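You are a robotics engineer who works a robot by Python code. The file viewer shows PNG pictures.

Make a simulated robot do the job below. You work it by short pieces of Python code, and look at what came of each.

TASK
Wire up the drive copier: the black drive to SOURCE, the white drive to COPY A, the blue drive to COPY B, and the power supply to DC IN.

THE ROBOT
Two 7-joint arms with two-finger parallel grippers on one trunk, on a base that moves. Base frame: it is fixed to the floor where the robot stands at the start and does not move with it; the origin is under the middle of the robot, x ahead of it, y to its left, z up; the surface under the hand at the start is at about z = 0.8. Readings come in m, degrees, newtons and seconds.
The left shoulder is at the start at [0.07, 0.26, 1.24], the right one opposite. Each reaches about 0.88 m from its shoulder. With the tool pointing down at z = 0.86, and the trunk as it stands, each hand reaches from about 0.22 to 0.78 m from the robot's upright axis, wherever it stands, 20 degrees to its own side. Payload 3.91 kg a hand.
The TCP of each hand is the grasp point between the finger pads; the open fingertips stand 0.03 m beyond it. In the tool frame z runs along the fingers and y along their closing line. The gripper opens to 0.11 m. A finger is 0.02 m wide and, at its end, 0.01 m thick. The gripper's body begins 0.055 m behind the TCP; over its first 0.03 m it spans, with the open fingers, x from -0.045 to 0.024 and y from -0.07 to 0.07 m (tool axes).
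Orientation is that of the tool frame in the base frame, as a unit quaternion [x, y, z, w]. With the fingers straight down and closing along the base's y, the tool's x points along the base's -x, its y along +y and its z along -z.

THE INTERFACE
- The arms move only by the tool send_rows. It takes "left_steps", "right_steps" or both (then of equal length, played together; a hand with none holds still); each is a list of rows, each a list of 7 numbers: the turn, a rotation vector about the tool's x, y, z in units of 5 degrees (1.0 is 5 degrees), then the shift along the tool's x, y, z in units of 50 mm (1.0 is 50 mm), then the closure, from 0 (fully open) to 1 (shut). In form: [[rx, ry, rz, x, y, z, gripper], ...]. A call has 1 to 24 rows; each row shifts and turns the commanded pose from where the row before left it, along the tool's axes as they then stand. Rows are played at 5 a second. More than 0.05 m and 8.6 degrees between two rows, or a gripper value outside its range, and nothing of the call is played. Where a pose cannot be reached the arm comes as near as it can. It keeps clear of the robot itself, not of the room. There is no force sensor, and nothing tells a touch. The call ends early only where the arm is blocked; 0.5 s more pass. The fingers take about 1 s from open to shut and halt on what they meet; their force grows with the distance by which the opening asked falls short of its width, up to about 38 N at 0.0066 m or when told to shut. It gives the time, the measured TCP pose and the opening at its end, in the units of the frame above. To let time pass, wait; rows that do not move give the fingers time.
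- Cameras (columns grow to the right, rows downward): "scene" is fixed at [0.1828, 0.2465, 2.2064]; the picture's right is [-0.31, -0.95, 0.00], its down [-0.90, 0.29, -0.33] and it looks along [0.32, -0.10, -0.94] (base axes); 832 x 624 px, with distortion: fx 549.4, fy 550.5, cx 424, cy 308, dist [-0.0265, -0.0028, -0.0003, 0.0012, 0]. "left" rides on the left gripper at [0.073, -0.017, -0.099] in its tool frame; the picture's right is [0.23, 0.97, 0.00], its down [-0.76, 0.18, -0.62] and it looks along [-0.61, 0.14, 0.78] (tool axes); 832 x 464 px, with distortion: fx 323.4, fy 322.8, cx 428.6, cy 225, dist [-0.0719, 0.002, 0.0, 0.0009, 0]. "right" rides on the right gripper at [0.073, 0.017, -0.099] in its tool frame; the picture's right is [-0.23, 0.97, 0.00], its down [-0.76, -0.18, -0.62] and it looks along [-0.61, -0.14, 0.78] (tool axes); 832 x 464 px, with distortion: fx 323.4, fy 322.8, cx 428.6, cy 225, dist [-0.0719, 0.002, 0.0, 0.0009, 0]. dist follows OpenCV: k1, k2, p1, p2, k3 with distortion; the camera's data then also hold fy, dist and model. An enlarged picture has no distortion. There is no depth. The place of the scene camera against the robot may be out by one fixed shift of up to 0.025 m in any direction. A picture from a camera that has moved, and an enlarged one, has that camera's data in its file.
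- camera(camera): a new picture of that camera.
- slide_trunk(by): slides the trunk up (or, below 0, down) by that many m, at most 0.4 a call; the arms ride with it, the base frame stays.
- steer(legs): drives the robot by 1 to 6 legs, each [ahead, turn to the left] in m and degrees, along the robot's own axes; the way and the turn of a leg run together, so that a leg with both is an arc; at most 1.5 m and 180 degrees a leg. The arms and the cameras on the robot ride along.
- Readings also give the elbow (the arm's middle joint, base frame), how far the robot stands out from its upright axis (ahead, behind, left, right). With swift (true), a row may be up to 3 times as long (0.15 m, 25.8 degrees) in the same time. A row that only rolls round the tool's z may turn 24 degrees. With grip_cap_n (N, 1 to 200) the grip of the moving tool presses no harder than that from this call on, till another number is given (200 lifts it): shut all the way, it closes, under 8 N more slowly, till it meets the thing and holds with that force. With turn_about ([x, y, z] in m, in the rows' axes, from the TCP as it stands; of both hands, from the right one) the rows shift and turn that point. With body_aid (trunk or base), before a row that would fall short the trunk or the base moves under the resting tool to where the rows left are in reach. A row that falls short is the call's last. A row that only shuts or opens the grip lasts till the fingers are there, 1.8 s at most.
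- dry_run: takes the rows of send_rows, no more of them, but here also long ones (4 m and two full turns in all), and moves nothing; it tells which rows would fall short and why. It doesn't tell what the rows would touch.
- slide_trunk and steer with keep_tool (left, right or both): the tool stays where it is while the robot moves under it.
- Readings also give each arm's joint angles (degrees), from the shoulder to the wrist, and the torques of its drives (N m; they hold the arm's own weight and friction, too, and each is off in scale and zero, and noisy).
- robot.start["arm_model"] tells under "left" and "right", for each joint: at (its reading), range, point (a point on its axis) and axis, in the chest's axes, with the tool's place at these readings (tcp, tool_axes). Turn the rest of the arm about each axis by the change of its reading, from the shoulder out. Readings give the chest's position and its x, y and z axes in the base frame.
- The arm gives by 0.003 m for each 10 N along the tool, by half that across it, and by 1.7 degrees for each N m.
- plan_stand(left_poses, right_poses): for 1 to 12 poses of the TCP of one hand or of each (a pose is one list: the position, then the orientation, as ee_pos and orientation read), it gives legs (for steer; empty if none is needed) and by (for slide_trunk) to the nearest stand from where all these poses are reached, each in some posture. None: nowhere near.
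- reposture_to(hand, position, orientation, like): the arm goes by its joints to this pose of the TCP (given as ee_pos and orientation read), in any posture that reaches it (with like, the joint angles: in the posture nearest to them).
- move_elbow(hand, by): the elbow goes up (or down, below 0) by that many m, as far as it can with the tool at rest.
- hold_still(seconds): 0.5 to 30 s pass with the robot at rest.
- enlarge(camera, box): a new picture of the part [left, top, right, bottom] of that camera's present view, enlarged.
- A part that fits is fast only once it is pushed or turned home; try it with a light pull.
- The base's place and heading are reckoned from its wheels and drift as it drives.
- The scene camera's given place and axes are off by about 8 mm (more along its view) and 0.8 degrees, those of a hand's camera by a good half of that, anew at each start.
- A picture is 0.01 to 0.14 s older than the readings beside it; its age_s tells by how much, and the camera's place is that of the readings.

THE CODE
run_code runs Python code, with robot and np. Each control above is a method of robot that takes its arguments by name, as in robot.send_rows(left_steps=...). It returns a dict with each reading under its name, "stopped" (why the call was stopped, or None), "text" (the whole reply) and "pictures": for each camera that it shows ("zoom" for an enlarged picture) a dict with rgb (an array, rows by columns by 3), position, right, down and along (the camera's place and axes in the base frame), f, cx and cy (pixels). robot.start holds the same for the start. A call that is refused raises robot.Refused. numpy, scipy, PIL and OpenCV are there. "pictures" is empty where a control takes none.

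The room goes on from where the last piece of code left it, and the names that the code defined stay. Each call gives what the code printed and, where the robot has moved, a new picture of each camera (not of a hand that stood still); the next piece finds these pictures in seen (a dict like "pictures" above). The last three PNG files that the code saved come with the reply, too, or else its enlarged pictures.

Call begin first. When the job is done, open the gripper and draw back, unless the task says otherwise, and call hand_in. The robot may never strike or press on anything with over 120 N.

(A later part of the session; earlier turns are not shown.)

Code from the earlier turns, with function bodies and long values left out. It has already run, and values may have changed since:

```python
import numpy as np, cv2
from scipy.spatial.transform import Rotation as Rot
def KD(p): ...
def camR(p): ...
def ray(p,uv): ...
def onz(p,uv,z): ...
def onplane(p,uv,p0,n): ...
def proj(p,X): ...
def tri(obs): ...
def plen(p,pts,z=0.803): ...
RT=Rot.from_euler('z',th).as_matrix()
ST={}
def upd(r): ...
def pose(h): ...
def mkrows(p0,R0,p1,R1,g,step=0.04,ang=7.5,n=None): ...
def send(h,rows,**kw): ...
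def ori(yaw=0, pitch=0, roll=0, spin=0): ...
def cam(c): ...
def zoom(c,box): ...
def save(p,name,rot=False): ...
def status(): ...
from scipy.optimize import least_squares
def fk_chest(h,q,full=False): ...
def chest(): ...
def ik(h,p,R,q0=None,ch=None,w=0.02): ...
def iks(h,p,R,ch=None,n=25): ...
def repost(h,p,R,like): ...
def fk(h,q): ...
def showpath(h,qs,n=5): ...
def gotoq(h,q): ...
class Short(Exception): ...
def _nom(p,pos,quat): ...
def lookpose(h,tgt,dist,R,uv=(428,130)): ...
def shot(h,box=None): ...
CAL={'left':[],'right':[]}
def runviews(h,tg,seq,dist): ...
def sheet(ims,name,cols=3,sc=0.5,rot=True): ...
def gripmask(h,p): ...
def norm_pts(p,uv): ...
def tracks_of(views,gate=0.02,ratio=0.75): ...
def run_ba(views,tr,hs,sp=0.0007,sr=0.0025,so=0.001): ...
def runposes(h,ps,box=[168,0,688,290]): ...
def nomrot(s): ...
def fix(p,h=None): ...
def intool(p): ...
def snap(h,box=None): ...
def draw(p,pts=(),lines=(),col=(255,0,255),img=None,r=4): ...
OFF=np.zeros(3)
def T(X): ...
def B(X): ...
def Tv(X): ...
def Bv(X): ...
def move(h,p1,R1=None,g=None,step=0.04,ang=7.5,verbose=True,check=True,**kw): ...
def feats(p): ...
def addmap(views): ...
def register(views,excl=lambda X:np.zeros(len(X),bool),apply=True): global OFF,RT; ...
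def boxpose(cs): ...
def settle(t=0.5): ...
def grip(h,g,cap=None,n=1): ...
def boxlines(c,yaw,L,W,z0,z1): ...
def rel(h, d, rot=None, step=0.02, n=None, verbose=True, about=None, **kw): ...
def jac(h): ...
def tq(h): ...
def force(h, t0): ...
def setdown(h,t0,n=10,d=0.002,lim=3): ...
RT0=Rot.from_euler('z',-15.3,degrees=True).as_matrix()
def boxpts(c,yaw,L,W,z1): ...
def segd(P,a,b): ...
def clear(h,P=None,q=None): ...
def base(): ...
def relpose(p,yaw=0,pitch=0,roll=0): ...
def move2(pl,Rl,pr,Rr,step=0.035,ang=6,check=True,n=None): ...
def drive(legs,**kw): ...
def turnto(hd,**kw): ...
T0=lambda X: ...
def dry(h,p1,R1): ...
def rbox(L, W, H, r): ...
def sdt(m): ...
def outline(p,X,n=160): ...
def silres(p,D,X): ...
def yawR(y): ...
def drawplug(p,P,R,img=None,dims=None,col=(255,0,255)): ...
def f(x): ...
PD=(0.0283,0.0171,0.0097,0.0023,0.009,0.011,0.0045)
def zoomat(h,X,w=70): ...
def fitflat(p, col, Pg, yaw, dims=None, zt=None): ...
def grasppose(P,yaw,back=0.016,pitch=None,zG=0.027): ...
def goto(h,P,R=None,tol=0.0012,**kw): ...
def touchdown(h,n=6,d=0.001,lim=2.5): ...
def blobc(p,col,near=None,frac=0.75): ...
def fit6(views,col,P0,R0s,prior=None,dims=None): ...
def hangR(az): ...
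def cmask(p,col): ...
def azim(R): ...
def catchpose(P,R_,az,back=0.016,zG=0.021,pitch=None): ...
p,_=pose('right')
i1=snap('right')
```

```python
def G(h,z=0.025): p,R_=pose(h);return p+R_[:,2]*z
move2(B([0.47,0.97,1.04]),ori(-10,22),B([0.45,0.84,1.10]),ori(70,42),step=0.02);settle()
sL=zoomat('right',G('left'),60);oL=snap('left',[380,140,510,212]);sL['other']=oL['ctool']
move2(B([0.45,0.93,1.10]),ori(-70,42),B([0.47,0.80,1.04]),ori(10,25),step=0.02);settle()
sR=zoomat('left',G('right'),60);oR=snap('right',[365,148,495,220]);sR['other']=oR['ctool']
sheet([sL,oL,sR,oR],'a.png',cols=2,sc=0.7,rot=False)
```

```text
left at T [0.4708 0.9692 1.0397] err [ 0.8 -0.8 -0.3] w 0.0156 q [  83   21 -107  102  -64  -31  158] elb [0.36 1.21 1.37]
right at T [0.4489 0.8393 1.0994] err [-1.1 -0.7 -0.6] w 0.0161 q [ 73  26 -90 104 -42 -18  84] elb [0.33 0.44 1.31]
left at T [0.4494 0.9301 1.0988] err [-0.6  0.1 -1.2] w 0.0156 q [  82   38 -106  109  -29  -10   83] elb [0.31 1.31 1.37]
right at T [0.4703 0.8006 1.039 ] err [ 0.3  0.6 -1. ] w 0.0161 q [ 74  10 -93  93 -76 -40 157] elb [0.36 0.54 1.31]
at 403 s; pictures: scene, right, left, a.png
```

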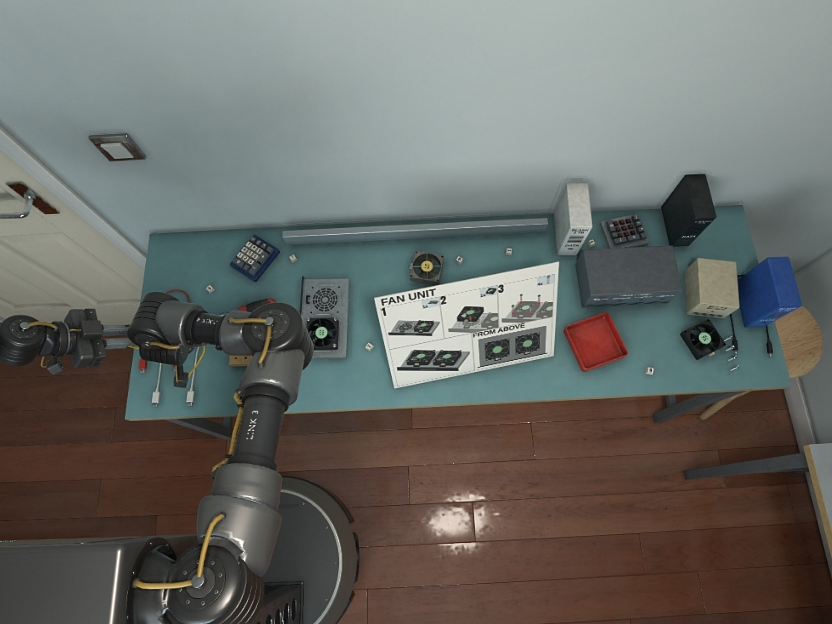

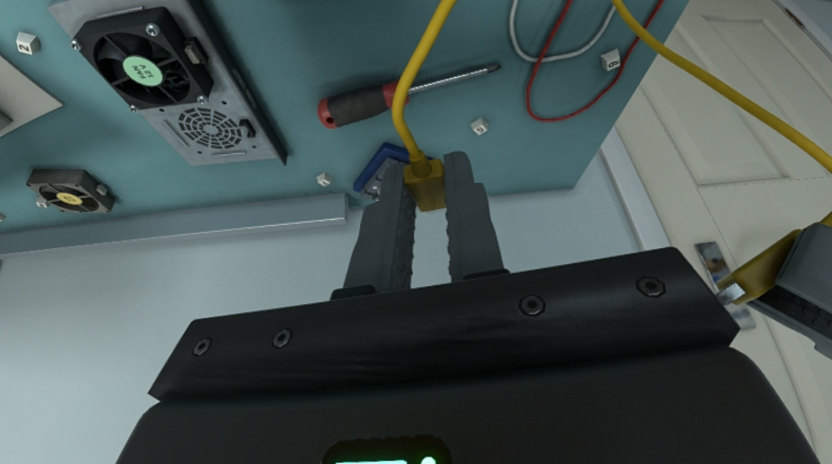

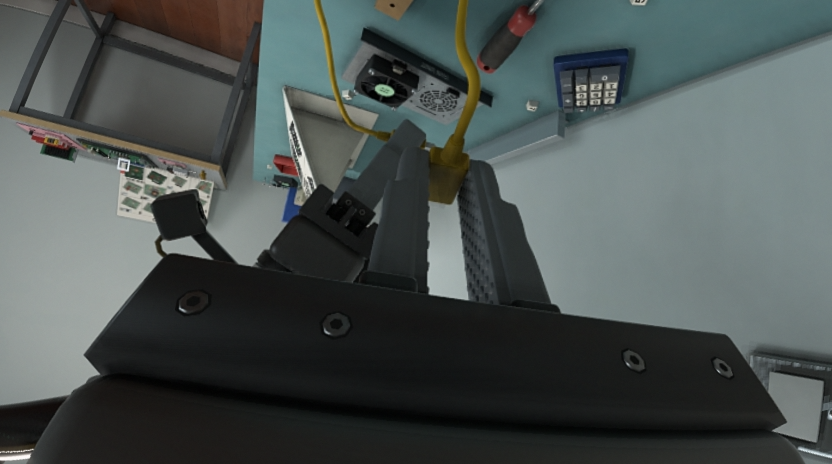

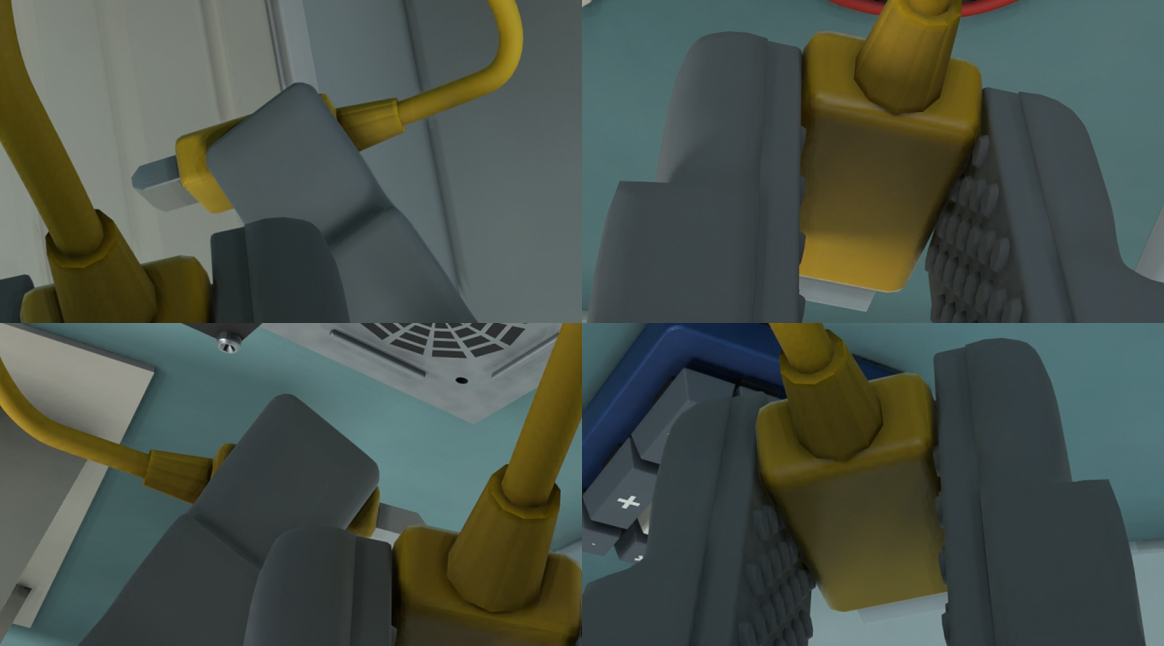

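```python
lib15=r'''
def totool(p,ct):
    p=dict(p);P,Rt=ct;p['position']=Rt.T@(p['position']-P)
    for k in('right','down','along'):p[k]=Rt.T@p[k]
    return p
def plug0(pitch=22,zG=0.027,back=0.016):
    c,s=np.cos(np.radians(pitch)),np.sin(np.radians(pitch));x=np.array([-c,0,s]);z=np.array([-s,0,-c]);R=np.stack([x,np.cross(z,x),z],1)
    return np.array([0,0,zG])+x*back,R
def fithand(own,sides,col,P0,R0_,dims=None):
    X=rbox(*(dims or PD)[:4]);vs=[intool(own)]+[totool(s,s['other']) for s in sides];Ds=[sdt(cmask(p,col)) for p in vs]
    def get(x):
        R=R0_@Rot.from_rotvec(x[3:6]*50).as_matrix();return P0-R0_[:,0]*0.014+x[:3]+R[:,0]*0.014,R
    W=[np.ones(160) for p in vs]
    def res(x):
        P,R=get(x);return [silres(p,D,P+X@R.T+(x[3+3*i:6+3*i] if i else 0))*1900/p['f'] for i,(p,D) in enumerate(zip(vs,Ds))]
    def f(x):
        pr=np.r_[x[1]/0.0006,x[3]*50/0.02,x[5]*50/0.01,x[6:]/0.001]
        return np.concatenate([r*w for r,w in zip(res(x),W)]+[np.repeat(pr*0.6,16)])
    x=np.zeros(3+3*len(vs))
    for fs,thr in((6,12),(2,4),(1.2,None)):
        s=least_squares(f,x,loss='cauchy',f_scale=fs,x_scale=0.001,max_nfev=80);x=s.x
        if thr: W[:]=[(np.abs(r)<thr)*1.0 for r in res(x)]
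    P,R=get(x);print('body front',(P*1000).round(1),'pitch',round(np.degrees(np.arctan2(R[2,0],-R[0,0])),1),'roll/yaw',np.degrees(x[[3,5]]*50).round(1),'offs',(x[6:]*1000).round(1),'used',[int(w.sum()) for w in W])
    return P,R,[drawplug(p,P+(x[3+3*i:6+3*i] if i else 0),R,dims=dims) for i,p in enumerate(vs)]
'''
open('lib15.py','w').write(lib15); exec(lib15)
move('left',B([0.47,0.95,1.14]),ori(-80,38),step=0.02);settle()
sR=zoomat('left',G('right'),60);oR=snap('right',[365,148,495,220]);sR['other']=oR['ctool']
HP={}
P,R_,iL=fithand(oL,[sL],'yellow',*plug0(22,0.027));HP['left']=(P,R_)
P,R_,iR=fithand(oR,[sR],'yellow',*plug0(25,0.022));HP['right']=(P,R_)
sheet(iL+iR,'a.png',cols=2,sc=0.75,rot=False)
```

```text
left at T [0.4688 0.9477 1.1414] err mm [-1.2 -2.3  1.4] deg [ 0.1 -0.   0. ] w 0.0156 q [  93   36 -108  104  -37    6   80]
body front [-16.5   0.1  36. ] pitch 21.6 roll/yaw [-0.6 -0.8] offs [0.1 0.2 1.8] used [96, 75]
body front [-14.8  -0.4  28.1] pitch 25.6 roll/yaw [-0.8 -0.2] offs [ 1.3  0.1 -0.1] used [83, 52]
at 405 s; pictures: scene, left, a.png
```

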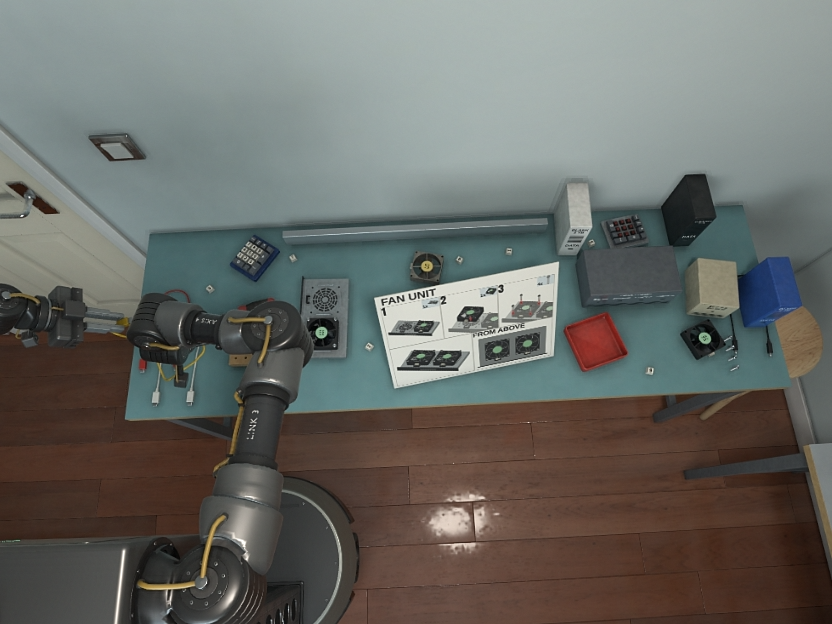

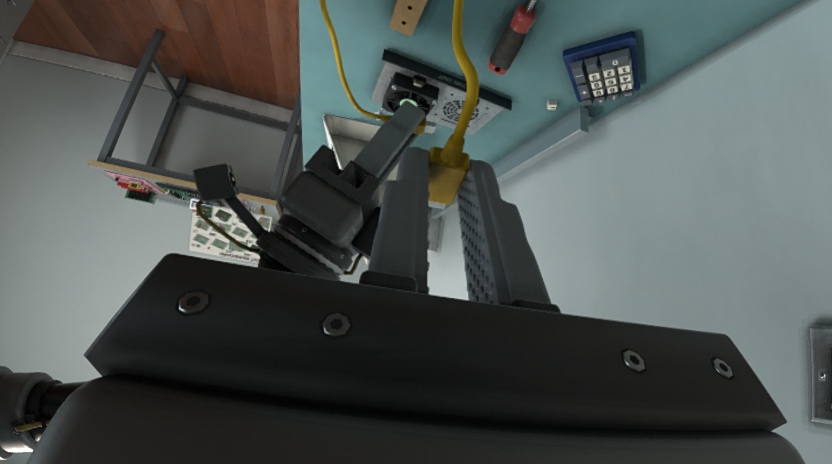

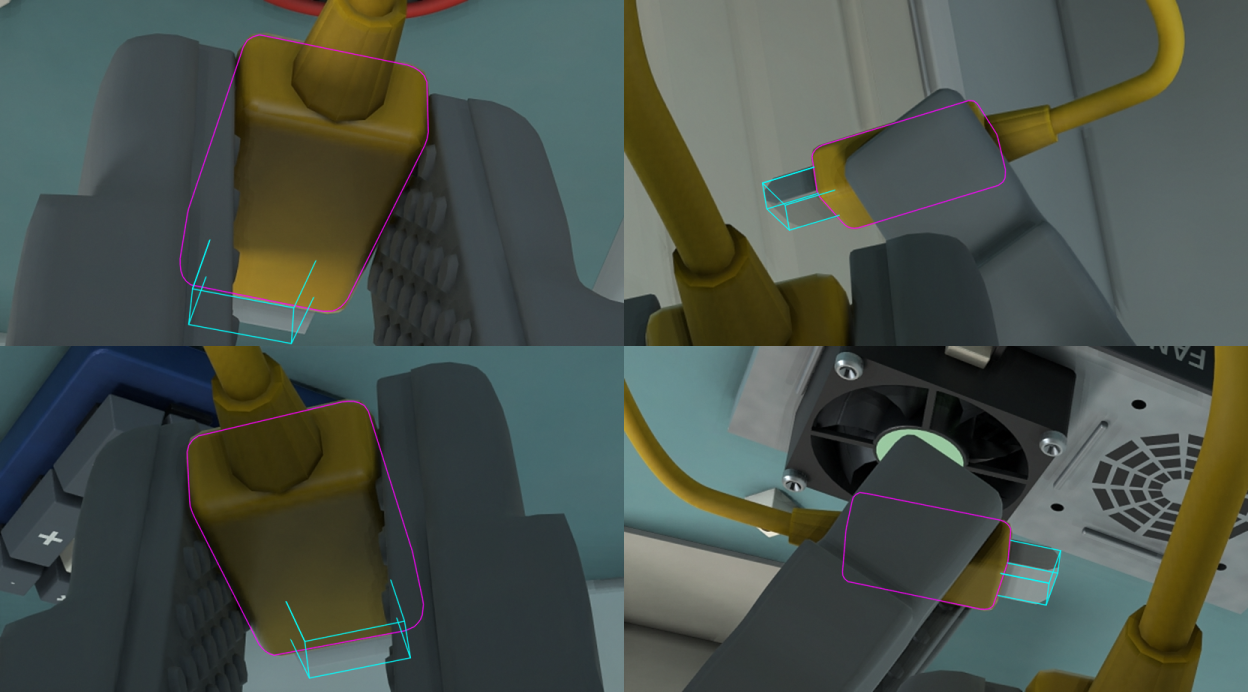

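```python
PD=(0.0283,0.0171,0.0097,0.0023,0.009,0.0122,0.0048)
move('left',B([0.46,0.99,1.16]),ori(-50,35),step=0.02)
move2(*relpose([0.52,0.12,1.22],-35,30),*relpose([0.52,-0.12,1.22],35,30),step=0.02)
turnto(90);u,v,hd=base();drive([[-(v+0.27),0]]);status()
```

```text
left at T [0.4611 0.9919 1.1602] err mm [1.1 1.9 0.2] deg [ 0.2 -0.  -0.1] w 0.0156 q [  96   41 -107  118  -44  -16  112]
left at T [0.4504 0.9609 1.2194] err [ 1.6 -1.1 -0.6] w 0.0156 q [ 107   30 -106  122  -59  -17  145] elb [0.33 1.26 1.51]
right at T [0.4478 0.7228 1.2189] err [ 0.8  0.8 -1.1] w 0.0161 q [100  31 -95 122 -69 -18 144] elb [0.33 0.42 1.48]
base [-0.074  0.842 91.869] None
base [-0.044 -0.278 91.469] None
left [-0.175   0.2422  1.2199] 0.0156 [106.5, 30.0, -105.6, 122.5, -59.5, -16.8, 145.1] elbow [-0.4785  0.1089  1.5066]
right [0.0631 0.2508 1.2204] 0.0161 [99.4, 30.8, -94.8, 121.9, -69.0, -17.9, 144.2] elbow [0.3731 0.1424 1.4721]
[-0.1098, -0.2635, 77.1] [-0.1056, -0.2616, 1.4194] [-0.929, 0.011] [0.552, 0.284, 0.494, 0.492]
at 420 s; pictures: scene, right, left
```

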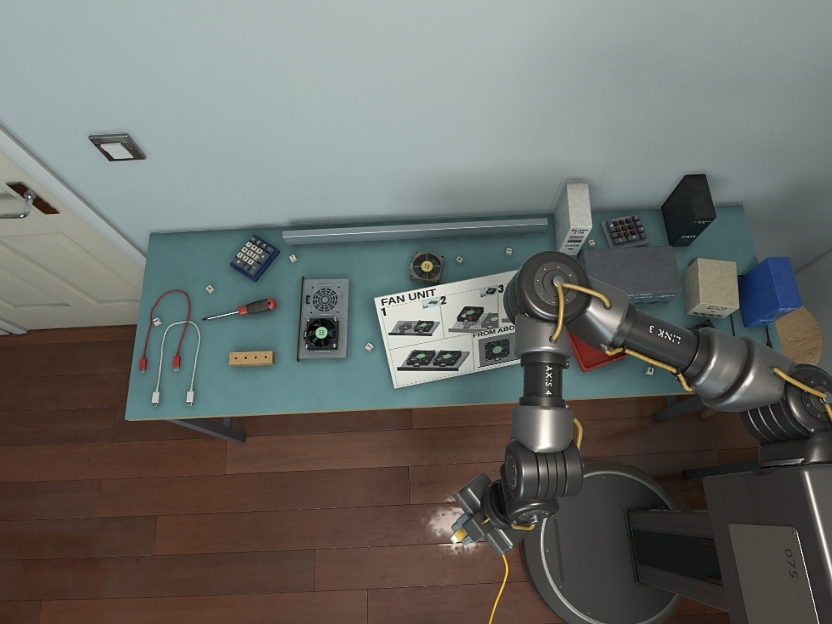

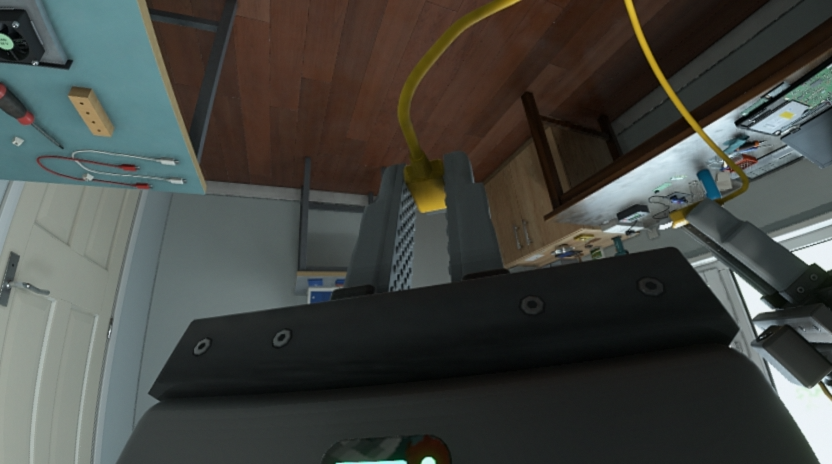

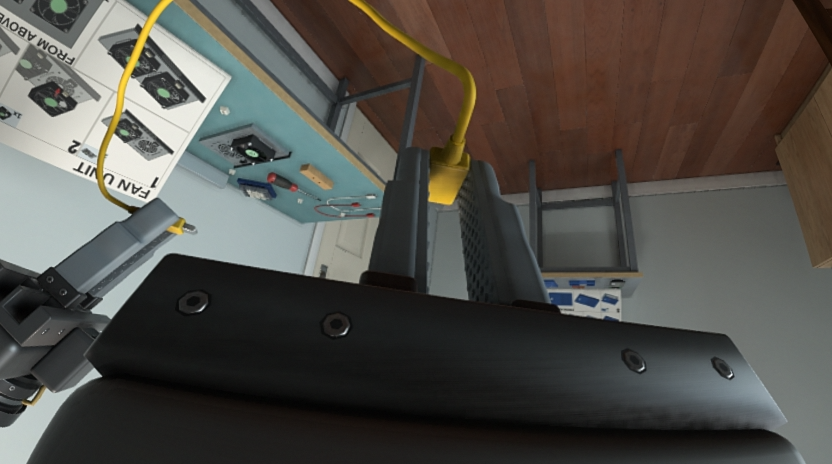

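```python
turnto(0);u,v,hd=base();drive([[0.04-u,0]])
move2(*relpose([0.47,0.11,1.10],-35,22),*relpose([0.47,-0.15,1.10],35,22),step=0.02);settle()
moved=lambda X:(X[:,1]<-0.372)&(X[:,1]>-0.53)&(X[:,0]>0.56)
a=snap('left',[100,0,760,300]);b=snap('right',[100,0,760,300]);register([a,b],moved);status();print(base(),clear('left'))
```

```text
base [-0.042 -0.276 -1.731] None
base [ 0.043 -0.277 -1.131] None
left at T [ 0.5096 -0.1752  1.1036] err [-5.1  0.7  3.6] w 0.0156 q [  96   24 -111  125  -60  -26  151] elb [0.47 0.1  1.43]
right at T [ 0.5027 -0.4372  1.1036] err [-6.9 -1.3  3.6] w 0.0161 q [  89   32 -102  126  -68  -26  144] elb [ 0.44 -0.72  1.4 ]
register: matches 104 inliers 29 shift mm [-3.3  8.3] deg -0.19 span [0.13 0.63 0.18]
left [ 0.5131 -0.1838  1.1036] 0.0156 [95.6, 24.2, -111.3, 124.7, -60.5, -26.3, 150.6] elbow [0.4811 0.0912 1.4322]
right [ 0.5072 -0.4458  1.1035] 0.0161 [89.3, 31.7, -102.1, 126.0, -67.7, -26.5, 144.5] elbow [ 0.4422 -0.7322  1.3997]
[-0.0261, -0.2833, -15.5] [-0.0279, -0.2836, 1.4091] [-0.919, 0.021] [0.499, 0.284, 0.46, 0.503]
(np.float64(0.046190643257379226), np.float64(-0.2865025974192064), np.float64(-0.940353072262667)) {'upper': 325, 'fore': 300, 'wrist': 214, 'body': 149, 'cam': 229}
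at 430 s; pictures: scene, right, left, 660_zoom.png, 661_zoom.png
```

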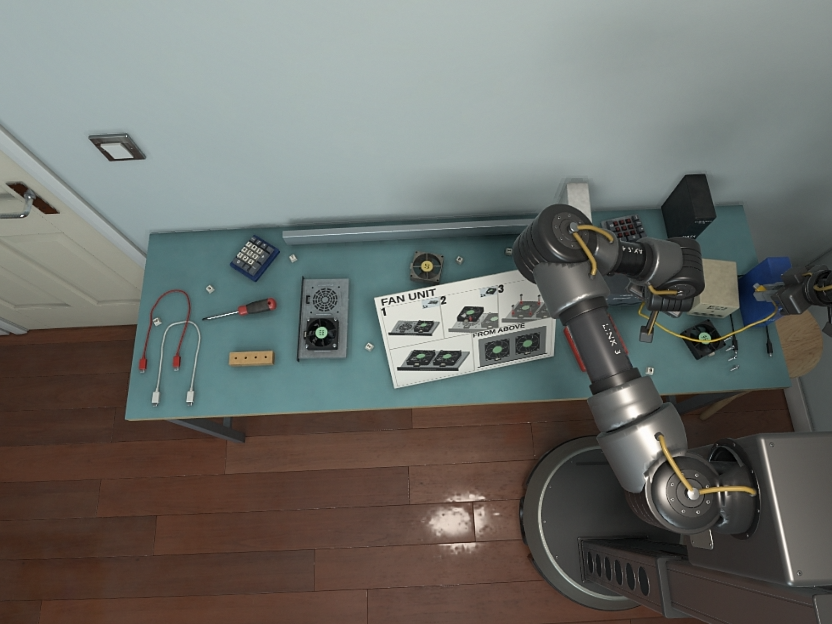

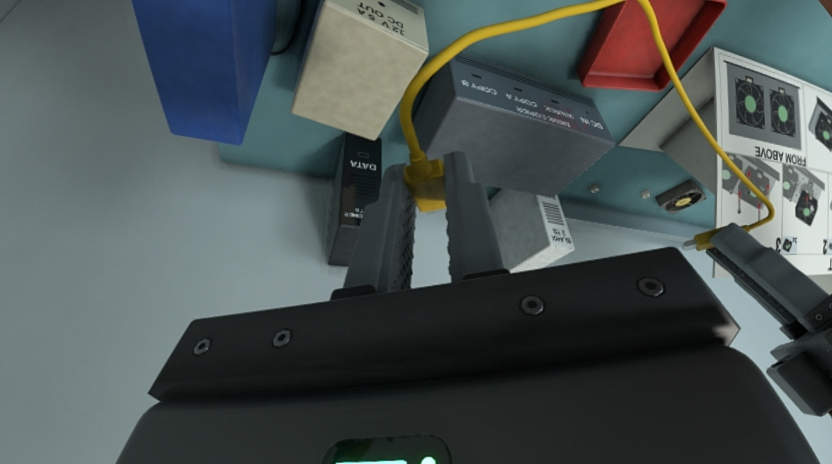

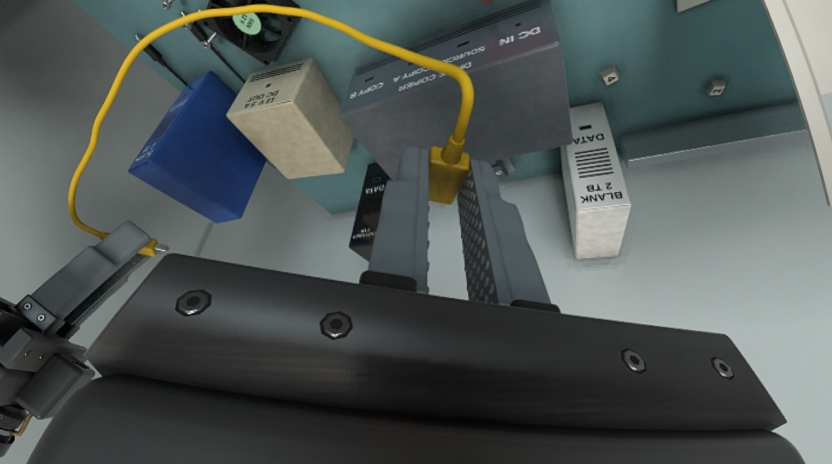

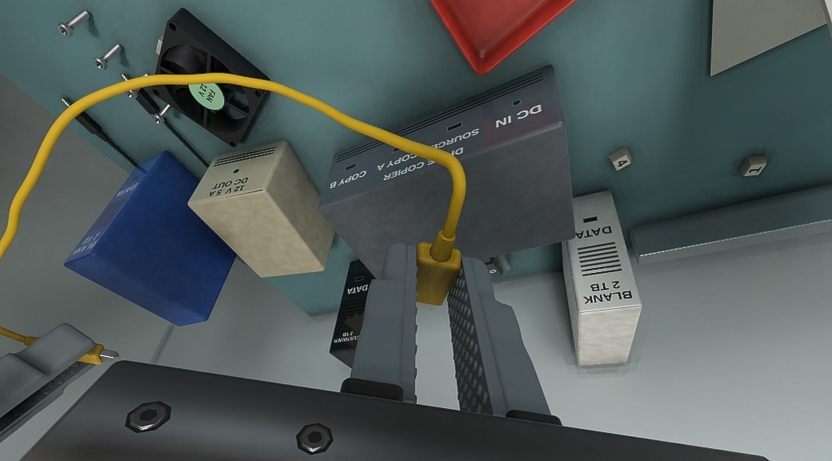

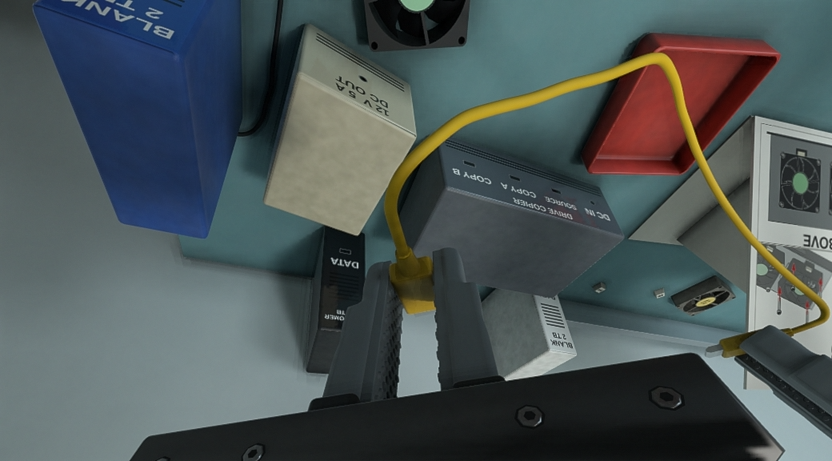

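```python
lib16=r'''
def rectify(p,X,yaw,w=0.03,h=0.02,res=0.00005):
    Ry=yawR(yaw);a=np.arange(-w/2,w/2,res);b=np.arange(-h/2,h/2,res);A,Bb=np.meshgrid(a,b)
    Q=X+(-A.ravel())[:,None]*Ry[:,1]+(-Bb.ravel())[:,None]*Ry[:,2]
    K,d=KD(p);Y=(Q-p['position'])@camR(p);n=Y[:,:2]/Y[:,2:];r2=(n**2).sum(1,keepdims=True);n=n*(1+d[0]*r2+d[1]*r2**2)
    u=(n*[K[0,0],K[1,1]]+[K[0,2],K[1,2]]).reshape(*A.shape,2).astype(np.float32)
    return cv2.remap(p['rgb'],u[...,0],u[...,1],cv2.INTER_LINEAR),(lambda x,y:X-(a[0]+x*res)*Ry[:,1]-(b[0]+y*res)*Ry[:,2])
def plugpose(h):
    p,R=pose(h);return p+R@HP[h][0],R@HP[h][1]
def toolfor(h,X,yaw,gap,pitch=0):
    # tool pose that puts the plug's tip `gap` before port X
    Rp=yawR(yaw)@Rot.from_euler('y',-pitch,degrees=True).as_matrix();R=Rp@HP[h][1].T;return X-Rp[:,0]*(gap+PD[4])-R@HP[h][0],R
'''
open('lib16.py','w').write(lib16); exec(lib16)
SRC=B([0.5975,-0.217,0.844])
Pl,Rl=toolfor('left',SRC+[0,0,0.045],0,0.03)
move2(Pl+[0,0,0.06],Rl,B([0.52,-0.42,1.06]),ori(25,25),step=0.02)
goto('left',Pl,Rl,step=0.02);print(clear('left'),T(ST['left_elbow']))
s1=zoomat('left',SRC,80);save(s1,'a.png');im,fn=rectify(s1,SRC,0);save(im,'b.png')
```

```text
Traceback (most recent call last):
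  File "code87", line 18, in <module>
    move2(Pl+[0,0,0.06],Rl,B([0.52,-0.42,1.06]),ori(25,25),step=0.02)
    ~~~~~^^^^^^^^^^^^^^^^^^^^^^^^^^^^^^^^^^^^^^^^^^^^^^^^^^^^^^^^^^^^
Short: left hand would fall short: row 3 (row 3: joint 5, 7 at its end (1 is at the shoulder); short by 0.032 m and 9.0 degrees; another posture of the arm reaches the last pose; with body_aid the robot looks for a place from which the rows are in reach)
at 430 s; pictures: scene
```

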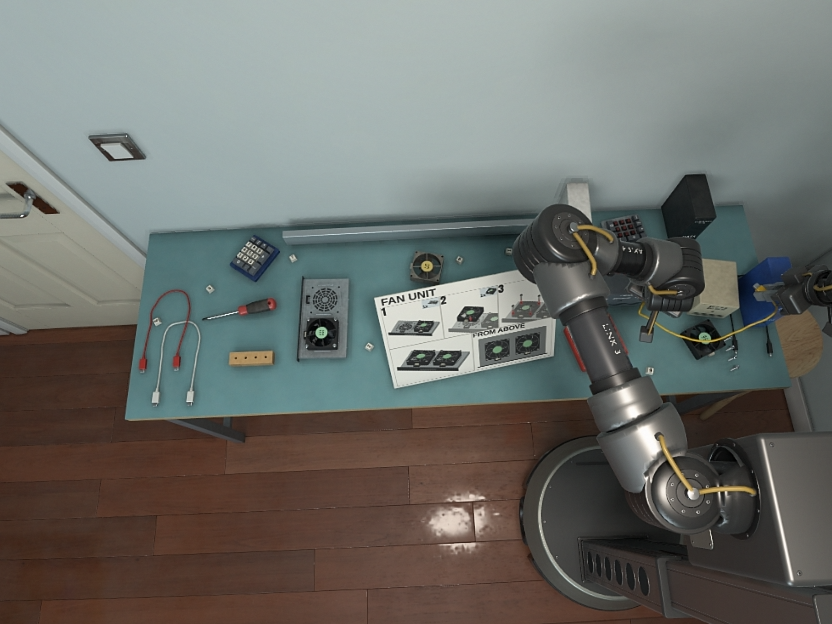

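```python
def elbowto(h,z):
    r=upd(robot.move_elbow(hand=h,by=float(z-ST[h+'_elbow'][2])));print(h,'elbow',T(ST[h+'_elbow']),np.round(ST[h+'_joint angles']).astype(int),r['stopped'])
move2(B([0.53,-0.21,0.97]),ori(-15,42),B([0.52,-0.42,1.06]),ori(25,25),step=0.02)
elbowto('left',1.09);print(clear('left'))
goto('left',Pl,Rl,step=0.02);print(clear('left'),T(ST['left_elbow']))
s1=zoomat('left',SRC,80);save(s1,'a.png');im,fn=rectify(s1,SRC,0);save(im,'b.png')
```

```text
left at T [ 0.5304 -0.2119  0.9689] err [ 0.4 -1.9 -1.1] w 0.0156 q [  71   19 -120  110  -33  -67  142] elb [0.46 0.06 1.28]
right at T [ 0.5203 -0.4198  1.0595] err [ 0.3  0.2 -0.5] w 0.0161 q [  82   26 -104  119  -65  -38  150] elb [ 0.45 -0.7   1.36]
left elbow [0.2712 0.0988 1.091 ] [ 22  24 -65 111  14 -72  43] None
{'upper': 232, 'fore': 201, 'wrist': 180, 'body': 121, 'cam': 195}
left at T [ 0.5293 -0.2175  0.9165] err mm [-0.6  0.3  0.1] w 0.0156 q [ 15   8 -45  97   5 -88  42]
{'upper': 253, 'fore': 195, 'wrist': 181, 'body': 123, 'cam': 220} [ 0.2392 -0.0038  1.056 ]
at 437 s; pictures: scene, right, left, a.png, b.png
```

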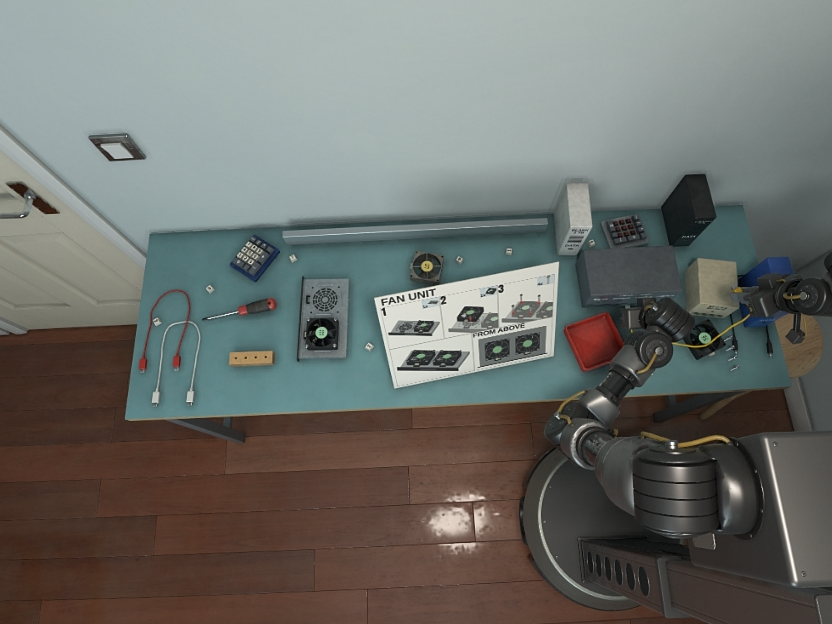

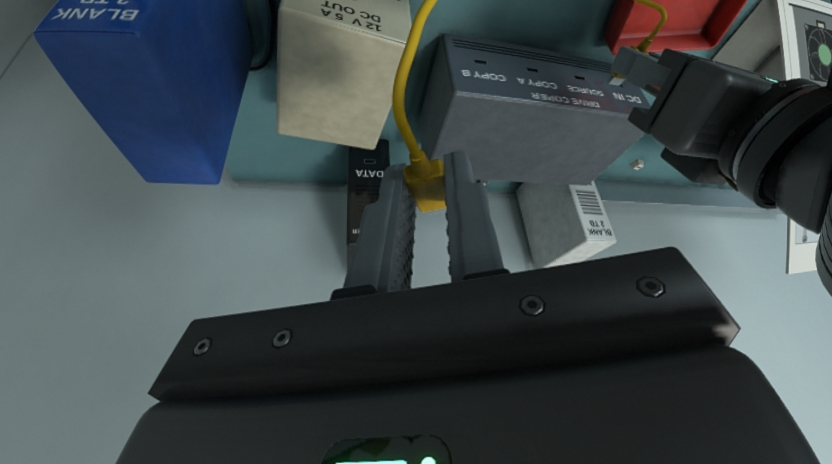

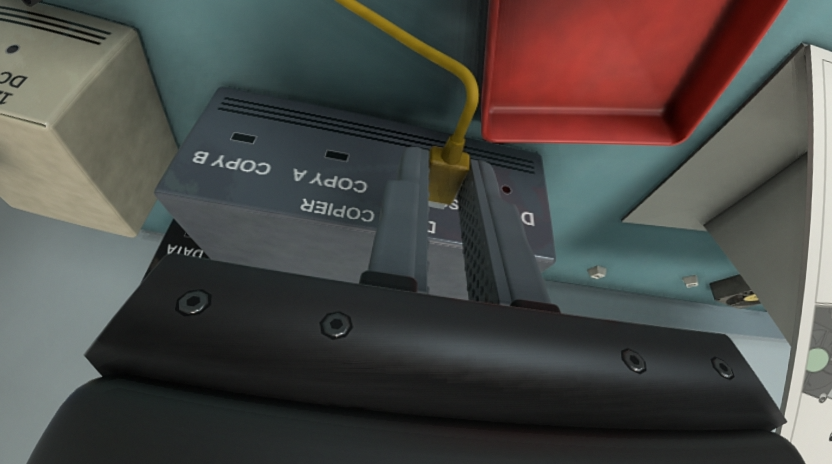

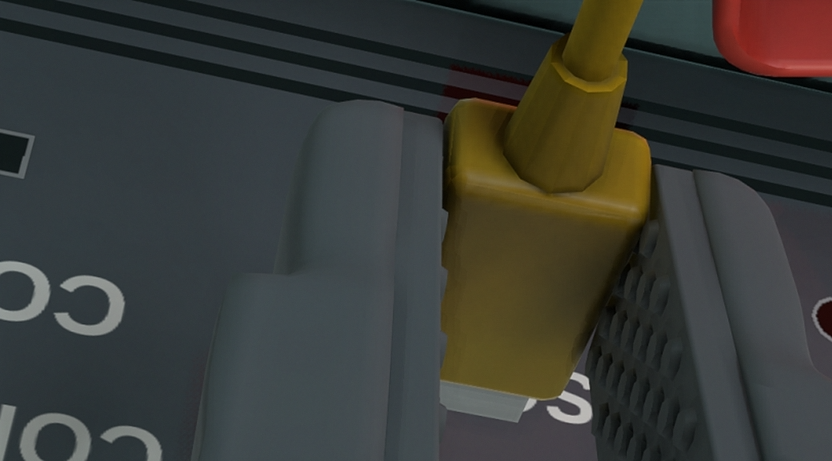

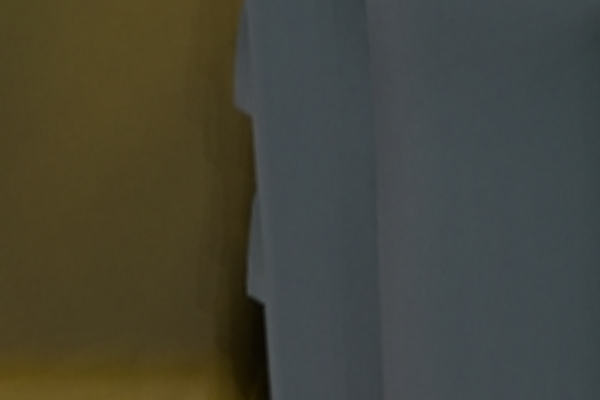

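```python
PORT={'DC':np.array([0.5975,-0.1597,0.844]),'SRC':np.array([0.5975,-0.217,0.844]),'A':np.array([0.5975,-0.2745,0.844]),'B':np.array([0.5975,-0.332,0.844])}
ims=[]
for k in('DC','A','B'):
    z=zoomat('left',B(PORT[k]),70);im,fn=rectify(z,B(PORT[k]),0);ims.append(im)
z=zoomat('right',B(PORT['SRC']),70);im,fn=rectify(z,B(PORT['SRC']),0);ims.append(im)
sheet(ims,'a.png',cols=2,sc=1,rot=False)
```

```text
at 437 s; pictures: a.png
```

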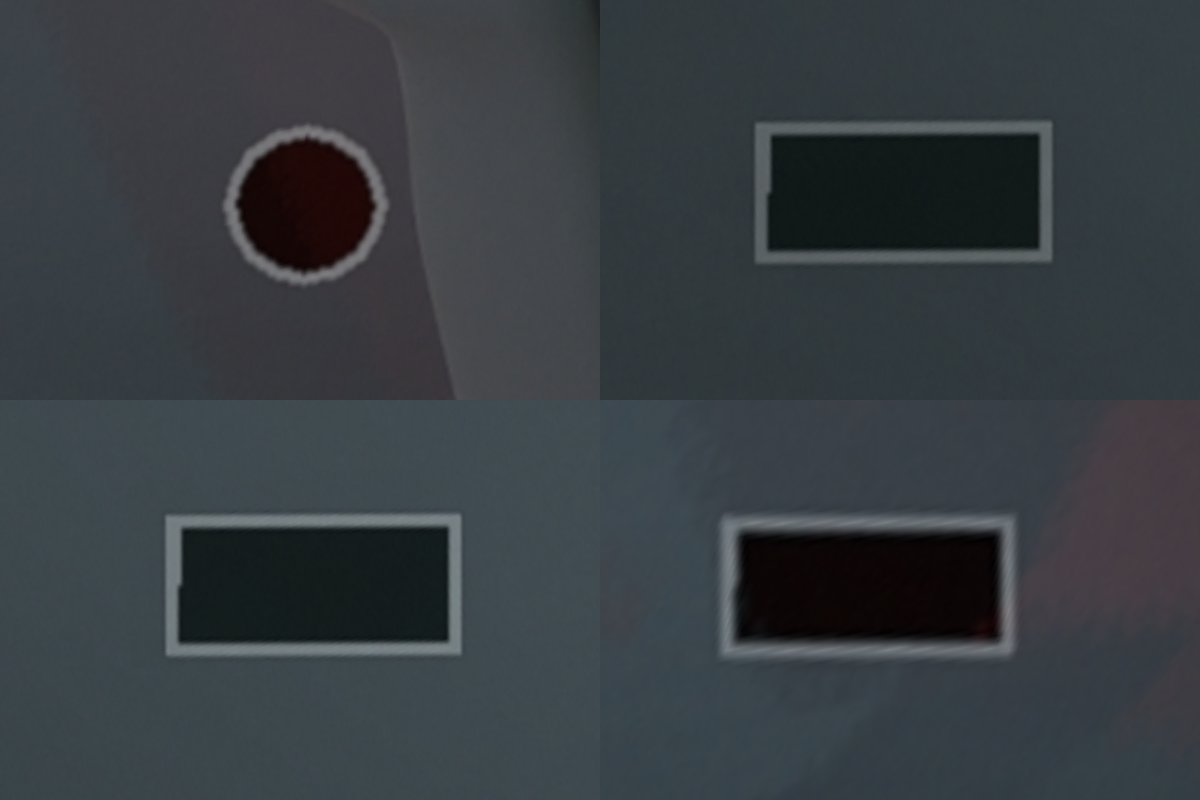

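```python
lib17=r'''
def _tm(kind,res=0.0001):
    a=np.arange(-0.0090,0.00901,res/4);b=np.arange(-0.0052,0.00521,res/4)
    if kind=='dc':a=b
    A,Bb=np.meshgrid(a,b)
    if kind=='usb': o=(abs(A)<0.0074)&(abs(Bb)<0.00355);i=(abs(A)<0.00675)&(abs(Bb)<0.0029)
    else: r=np.hypot(A,Bb);o=r<0.00405;i=r<0.0034
    return o,i
def findport(p,X,yaw,kind='usb',w=0.05,h=0.04):
    res=0.0001;im,fn=rectify(p,X,yaw,w,h,res);g=cv2.cvtColor(im,cv2.COLOR_RGB2GRAY).astype(np.float32);o,i=_tm(kind);best=None
    for out in(0.1,0.45,0.9):
        t=np.where(i,0,np.where(o,1,out)).astype(np.float32);t=cv2.GaussianBlur(t,(0,0),4)[::4,::4]
        c=cv2.matchTemplate(g,t,cv2.TM_CCOEFF_NORMED);y,x=np.unravel_index(c.argmax(),c.shape)
        if best is None or c[y,x]>best[0]:
            y=int(np.clip(y,1,c.shape[0]-2));x=int(np.clip(x,1,c.shape[1]-2))
            dx=(c[y,x-1]-c[y,x+1])/2/(c[y,x-1]-2*c[y,x]+c[y,x+1]+1e-12);dy=(c[y-1,x]-c[y+1,x])/2/(c[y-1,x]-2*c[y,x]+c[y+1,x]+1e-12)
            best=(c[y,x],x+dx+(t.shape[1]-1)/2,y+dy+(t.shape[0]-1)/2)
    return proj(p,fn(best[1],best[2])),float(best[0])
'''
open('lib17.py','w').write(lib17); exec(lib17)
_RT,_OFF=RT.copy(),OFF.copy();RT=RT0.copy();OFF=np.zeros(3)
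vw=[fix(p) for p in CAL['right']];ob={}
for k in PORT:
    for i,p in enumerate(vw):
        if (T(p['position'])[0]>0.45): continue
        uv,sc=findport(p,B(PORT[k]),0,'dc' if k=='DC' else 'usb',0.036,0.026)
        if sc>0.72: ob[k,i]=uv
ks=list(PORT);vi=sorted({i for k,i in ob})
def f(x):
    r=[]
    for (k,i),uv in ob.items():
        X=B([x[0]+x[1]*(x[3+ks.index(k)]+0.24),x[3+ks.index(k)],x[2]])+x[7+3*vi.index(i):10+3*vi.index(i)];r+=list((proj(vw[i],X)-uv)/0.4)
    return np.r_[r,x[7:]/0.001]
s=least_squares(f,np.r_[0.5975,0,0.844,[PORT[k][1] for k in ks],np.zeros(3*len(vi))],loss='cauchy',x_scale=0.001)
print(len(ob),vi,s.x[:7]*1000,np.diff(s.x[3:7])*1000,np.median(np.abs(s.fun)))
RT,OFF=_RT,_OFF
PV={k:s.x[3+i]-s.x[4] for i,k in enumerate(ks)};ZP=s.x[2]
```

```text
47 [0, 1, 2, 3, 7, 8, 9, 10, 11, 12, 13, 14, 15, 16] [ 595.6376    1.2264  845.3539 -162.04   -217.1597 -274.1306 -331.1052] [-55.1197 -56.9709 -56.9746] 0.10839820956555002
at 437 s; pictures: none, as the robot has not moved
```

```python
lib18=r'''
COP=np.array([0.5956,-0.2172,ZP,0.0])   # SOURCE port and yaw
def copport(k,c=None):
    c=COP if c is None else c;return B(c[:3])+yawR(c[3])[:,1]*PV[k]
def loccop(h,keys=('DC','SRC','A','B'),thr=0.8):
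    ob=[]
    for k in keys:
        X=copport(k);z=zoomat(h,X,70);uv,sc=findport(z,X,COP[3],'dc' if k=='DC' else 'usb',0.034,0.026)
        if sc>thr: ob.append((k,z,uv))
    def f(x):
        c=np.r_[x[:3],x[3]*1000];return np.concatenate([(proj(z,copport(k,c))-uv)/0.7 for k,z,uv in ob]+[[(x[2]-ZP)/0.002,(x[3]*1000-COP[3])/1.5]])
    s=least_squares(f,np.r_[COP[:3],COP[3]/1000],x_scale=0.001);c=np.r_[s.x[:3],s.x[3]*1000]
    print(h,'copier',c,[k for k,_,_ in ob],'res',np.abs(s.fun).max().round(1));return c,ob[0][1]['ctool']
def tiperr(h,X,yaw,ct):
    P,R=ct;Rp=R@HP[h][1];tip=P+R@HP[h][0]+Rp[:,0]*PD[4];Ry=yawR(yaw)
    e=Ry.T@(X-tip);a=Rot.from_matrix(Ry.T@Rp).as_rotvec(degrees=True)
    print('  port - tip (along, left, up) mm',(e*1000).round(2),'plug angles',a.round(1));return e,a
'''
open('lib18.py','w').write(lib18); exec(lib18)
COP,ct=loccop('left');tiperr('left',copport('SRC'),COP[3],ct)
Pl,Rl=toolfor('left',copport('SRC'),COP[3],0.015)
goto('left',Pl,Rl,step=0.015)
COP,ct=loccop('left');e,a_=tiperr('left',copport('SRC'),COP[3],ct)
s1=zoomat('left',copport('SRC'),70)
def portlines(X,yaw):
    Ry=yawR(yaw);return [[X+Ry@[0,a*0.00675,b*0.0029] for a,b in((-1,-1),(-1,1),(1,1),(1,-1),(-1,-1))]]
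def show(p,h,X,yaw,ct):
    P,R=ct;im=drawplug(p,P+R@HP[h][0],R@HP[h][1]);return draw(p,lines=portlines(X,yaw),img=im,col=(0,255,0))
s2=zoomat('right',copport('SRC'),60)
save(show(s1,'left',copport('SRC'),COP[3],ct),'a.png',True);save(show(s2,'left',copport('SRC'),COP[3],ct),'b.png',True)
```

```text
left copier [ 0.5938 -0.2171  0.8472  0.3882] ['DC', 'A', 'B'] res 0.9
  port - tip (along, left, up) mm [ 28.67   0.63 -43.64] plug angles [0.1 0.2 0.1]
left at T [ 0.5405 -0.219   0.8758] err mm [-0.7 -0.7  1.2] w 0.0156 q [ 15   6 -45  88   5 -80  42]
left copier [ 0.5937 -0.2158  0.8462  0.358 ] ['A', 'B'] res 0.4
  port - tip (along, left, up) mm [16.92  1.93 -2.07] plug angles [ 0.   0.1 -0. ]
at 438 s; pictures: scene, left, a.png, b.png
```

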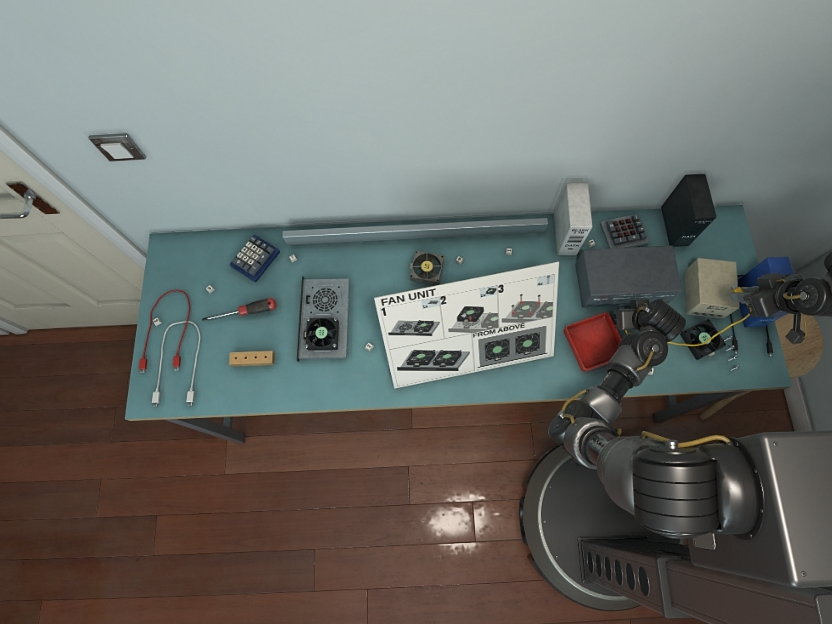

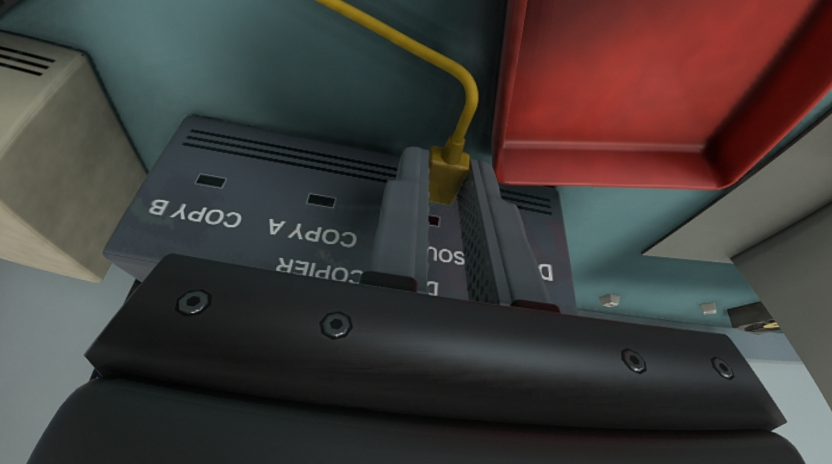

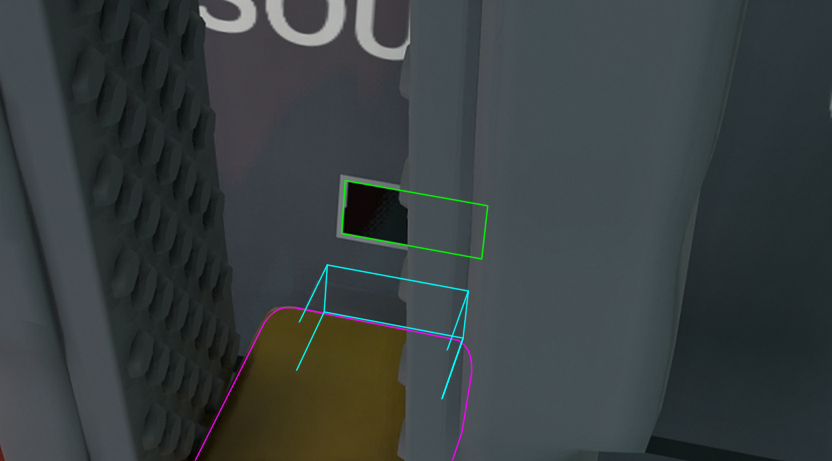

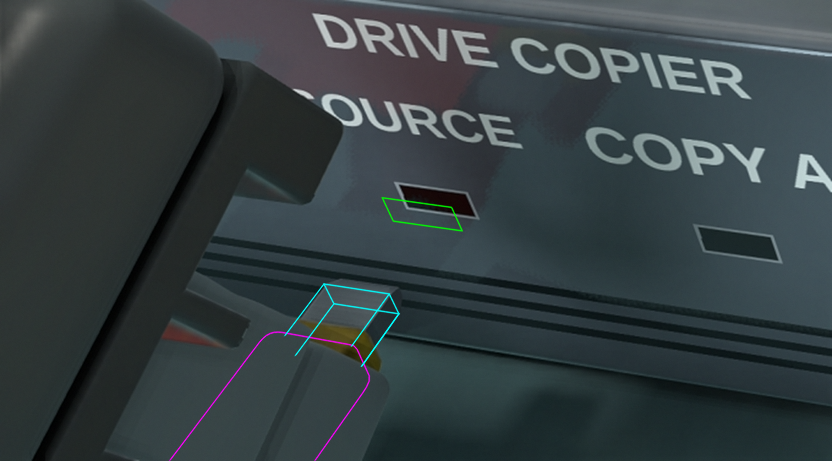

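```python
def relp(h,e,yaw,**kw): return rel(h,Rot.from_euler('z',yaw,degrees=True).apply(e),verbose=False,**kw)
relp('left',[0.011,0.0019,-0.0027],COP[3],n=3);settle()
COP,ct=loccop('left');e,a_=tiperr('left',copport('SRC'),COP[3],ct)
relp('left',[0.001,e[1],e[2]-0.0006],COP[3],n=1);settle()
COP,ct=loccop('left');e,a_=tiperr('left',copport('SRC'),COP[3],ct)
t0=tq('left');C0=COP.copy()
for i in range(7):
    relp('left',[0.0015,0,0],COP[3],n=1);settle();F=force('left',t0);print('F',F.round(1),T(pose('left')[0]))
    c,ct=loccop('left');e,a_=tiperr('left',copport('SRC',c),c[3],ct)
    if F[0]>3.5:break
s1=zoomat('left',copport('SRC'),70);s2=zoomat('right',copport('SRC'),60)
save(show(s1,'left',copport('SRC',c),c[3],ct),'a.png',True);save(s2,'b.png',True)
```

```text
left copier [ 0.5956 -0.216   0.8468  0.3291] ['A', 'B'] res 0.7
  port - tip (along, left, up) mm [ 5.52 -0.17  0.55] plug angles [0.1 0.  0.1]
left copier [ 0.5938 -0.2161  0.8468  0.231 ] ['DC', 'A', 'B'] res 0.7
  port - tip (along, left, up) mm [ 4.51 -0.04  0.65] plug angles [0.1 0.1 0.1]
F [-1.9  1.8  3.6] [ 0.5546 -0.2169  0.872 ]
left copier [ 0.5939 -0.2165  0.8456  0.2197] ['DC', 'A', 'B'] res 0.3
  port - tip (along, left, up) mm [3.31 0.13 0.79] plug angles [0.1 0.1 0.1]
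F [ 1.8 -0.3 -0.7] [ 0.5553 -0.2175  0.8736]
left copier [ 0.5949 -0.216   0.8465  0.19  ] ['DC', 'A', 'B'] res 0.6
  port - tip (along, left, up) mm [1.86 0.28 0.21] plug angles [0.  0.1 0.1]
F [-0.8  0.7  0.7] [ 0.5576 -0.2178  0.8734]
left copier [ 0.5941 -0.2158  0.846   0.3913] ['DC', 'A', 'B'] res 0.6
  port - tip (along, left, up) mm [0.55 0.56 0.52] plug angles [-0.   0.1  0. ]
F [ 1.4 -0.7 -0.3] [ 0.5586 -0.2172  0.8742]
left copier [ 0.5939 -0.2159  0.8466  0.2024] ['DC', 'A', 'B'] res 0.6
  port - tip (along, left, up) mm [-0.89  0.13  0.1 ] plug angles [0.1 0.2 0.1]
F [ 3.2 -0.7  0.5] [ 0.5606 -0.2169  0.8734]
left copier [ 0.5948 -0.2165  0.846   0.2773] ['DC', 'A', 'B'] res 0.3
  port - tip (along, left, up) mm [-2.28  0.28  0.14] plug angles [0.1 0.3 0.1]
F [ 5.7 -1.   0.3] [ 0.5612 -0.2171  0.872 ]
left copier [ 0.5949 -0.2171  0.8461  0.346 ] ['DC', 'A', 'B'] res 1.0
  port - tip (along, left, up) mm [-3.12  0.3   0.2 ] plug angles [0.  0.3 0. ]
at 447 s; pictures: scene, left, a.png, b.png
```

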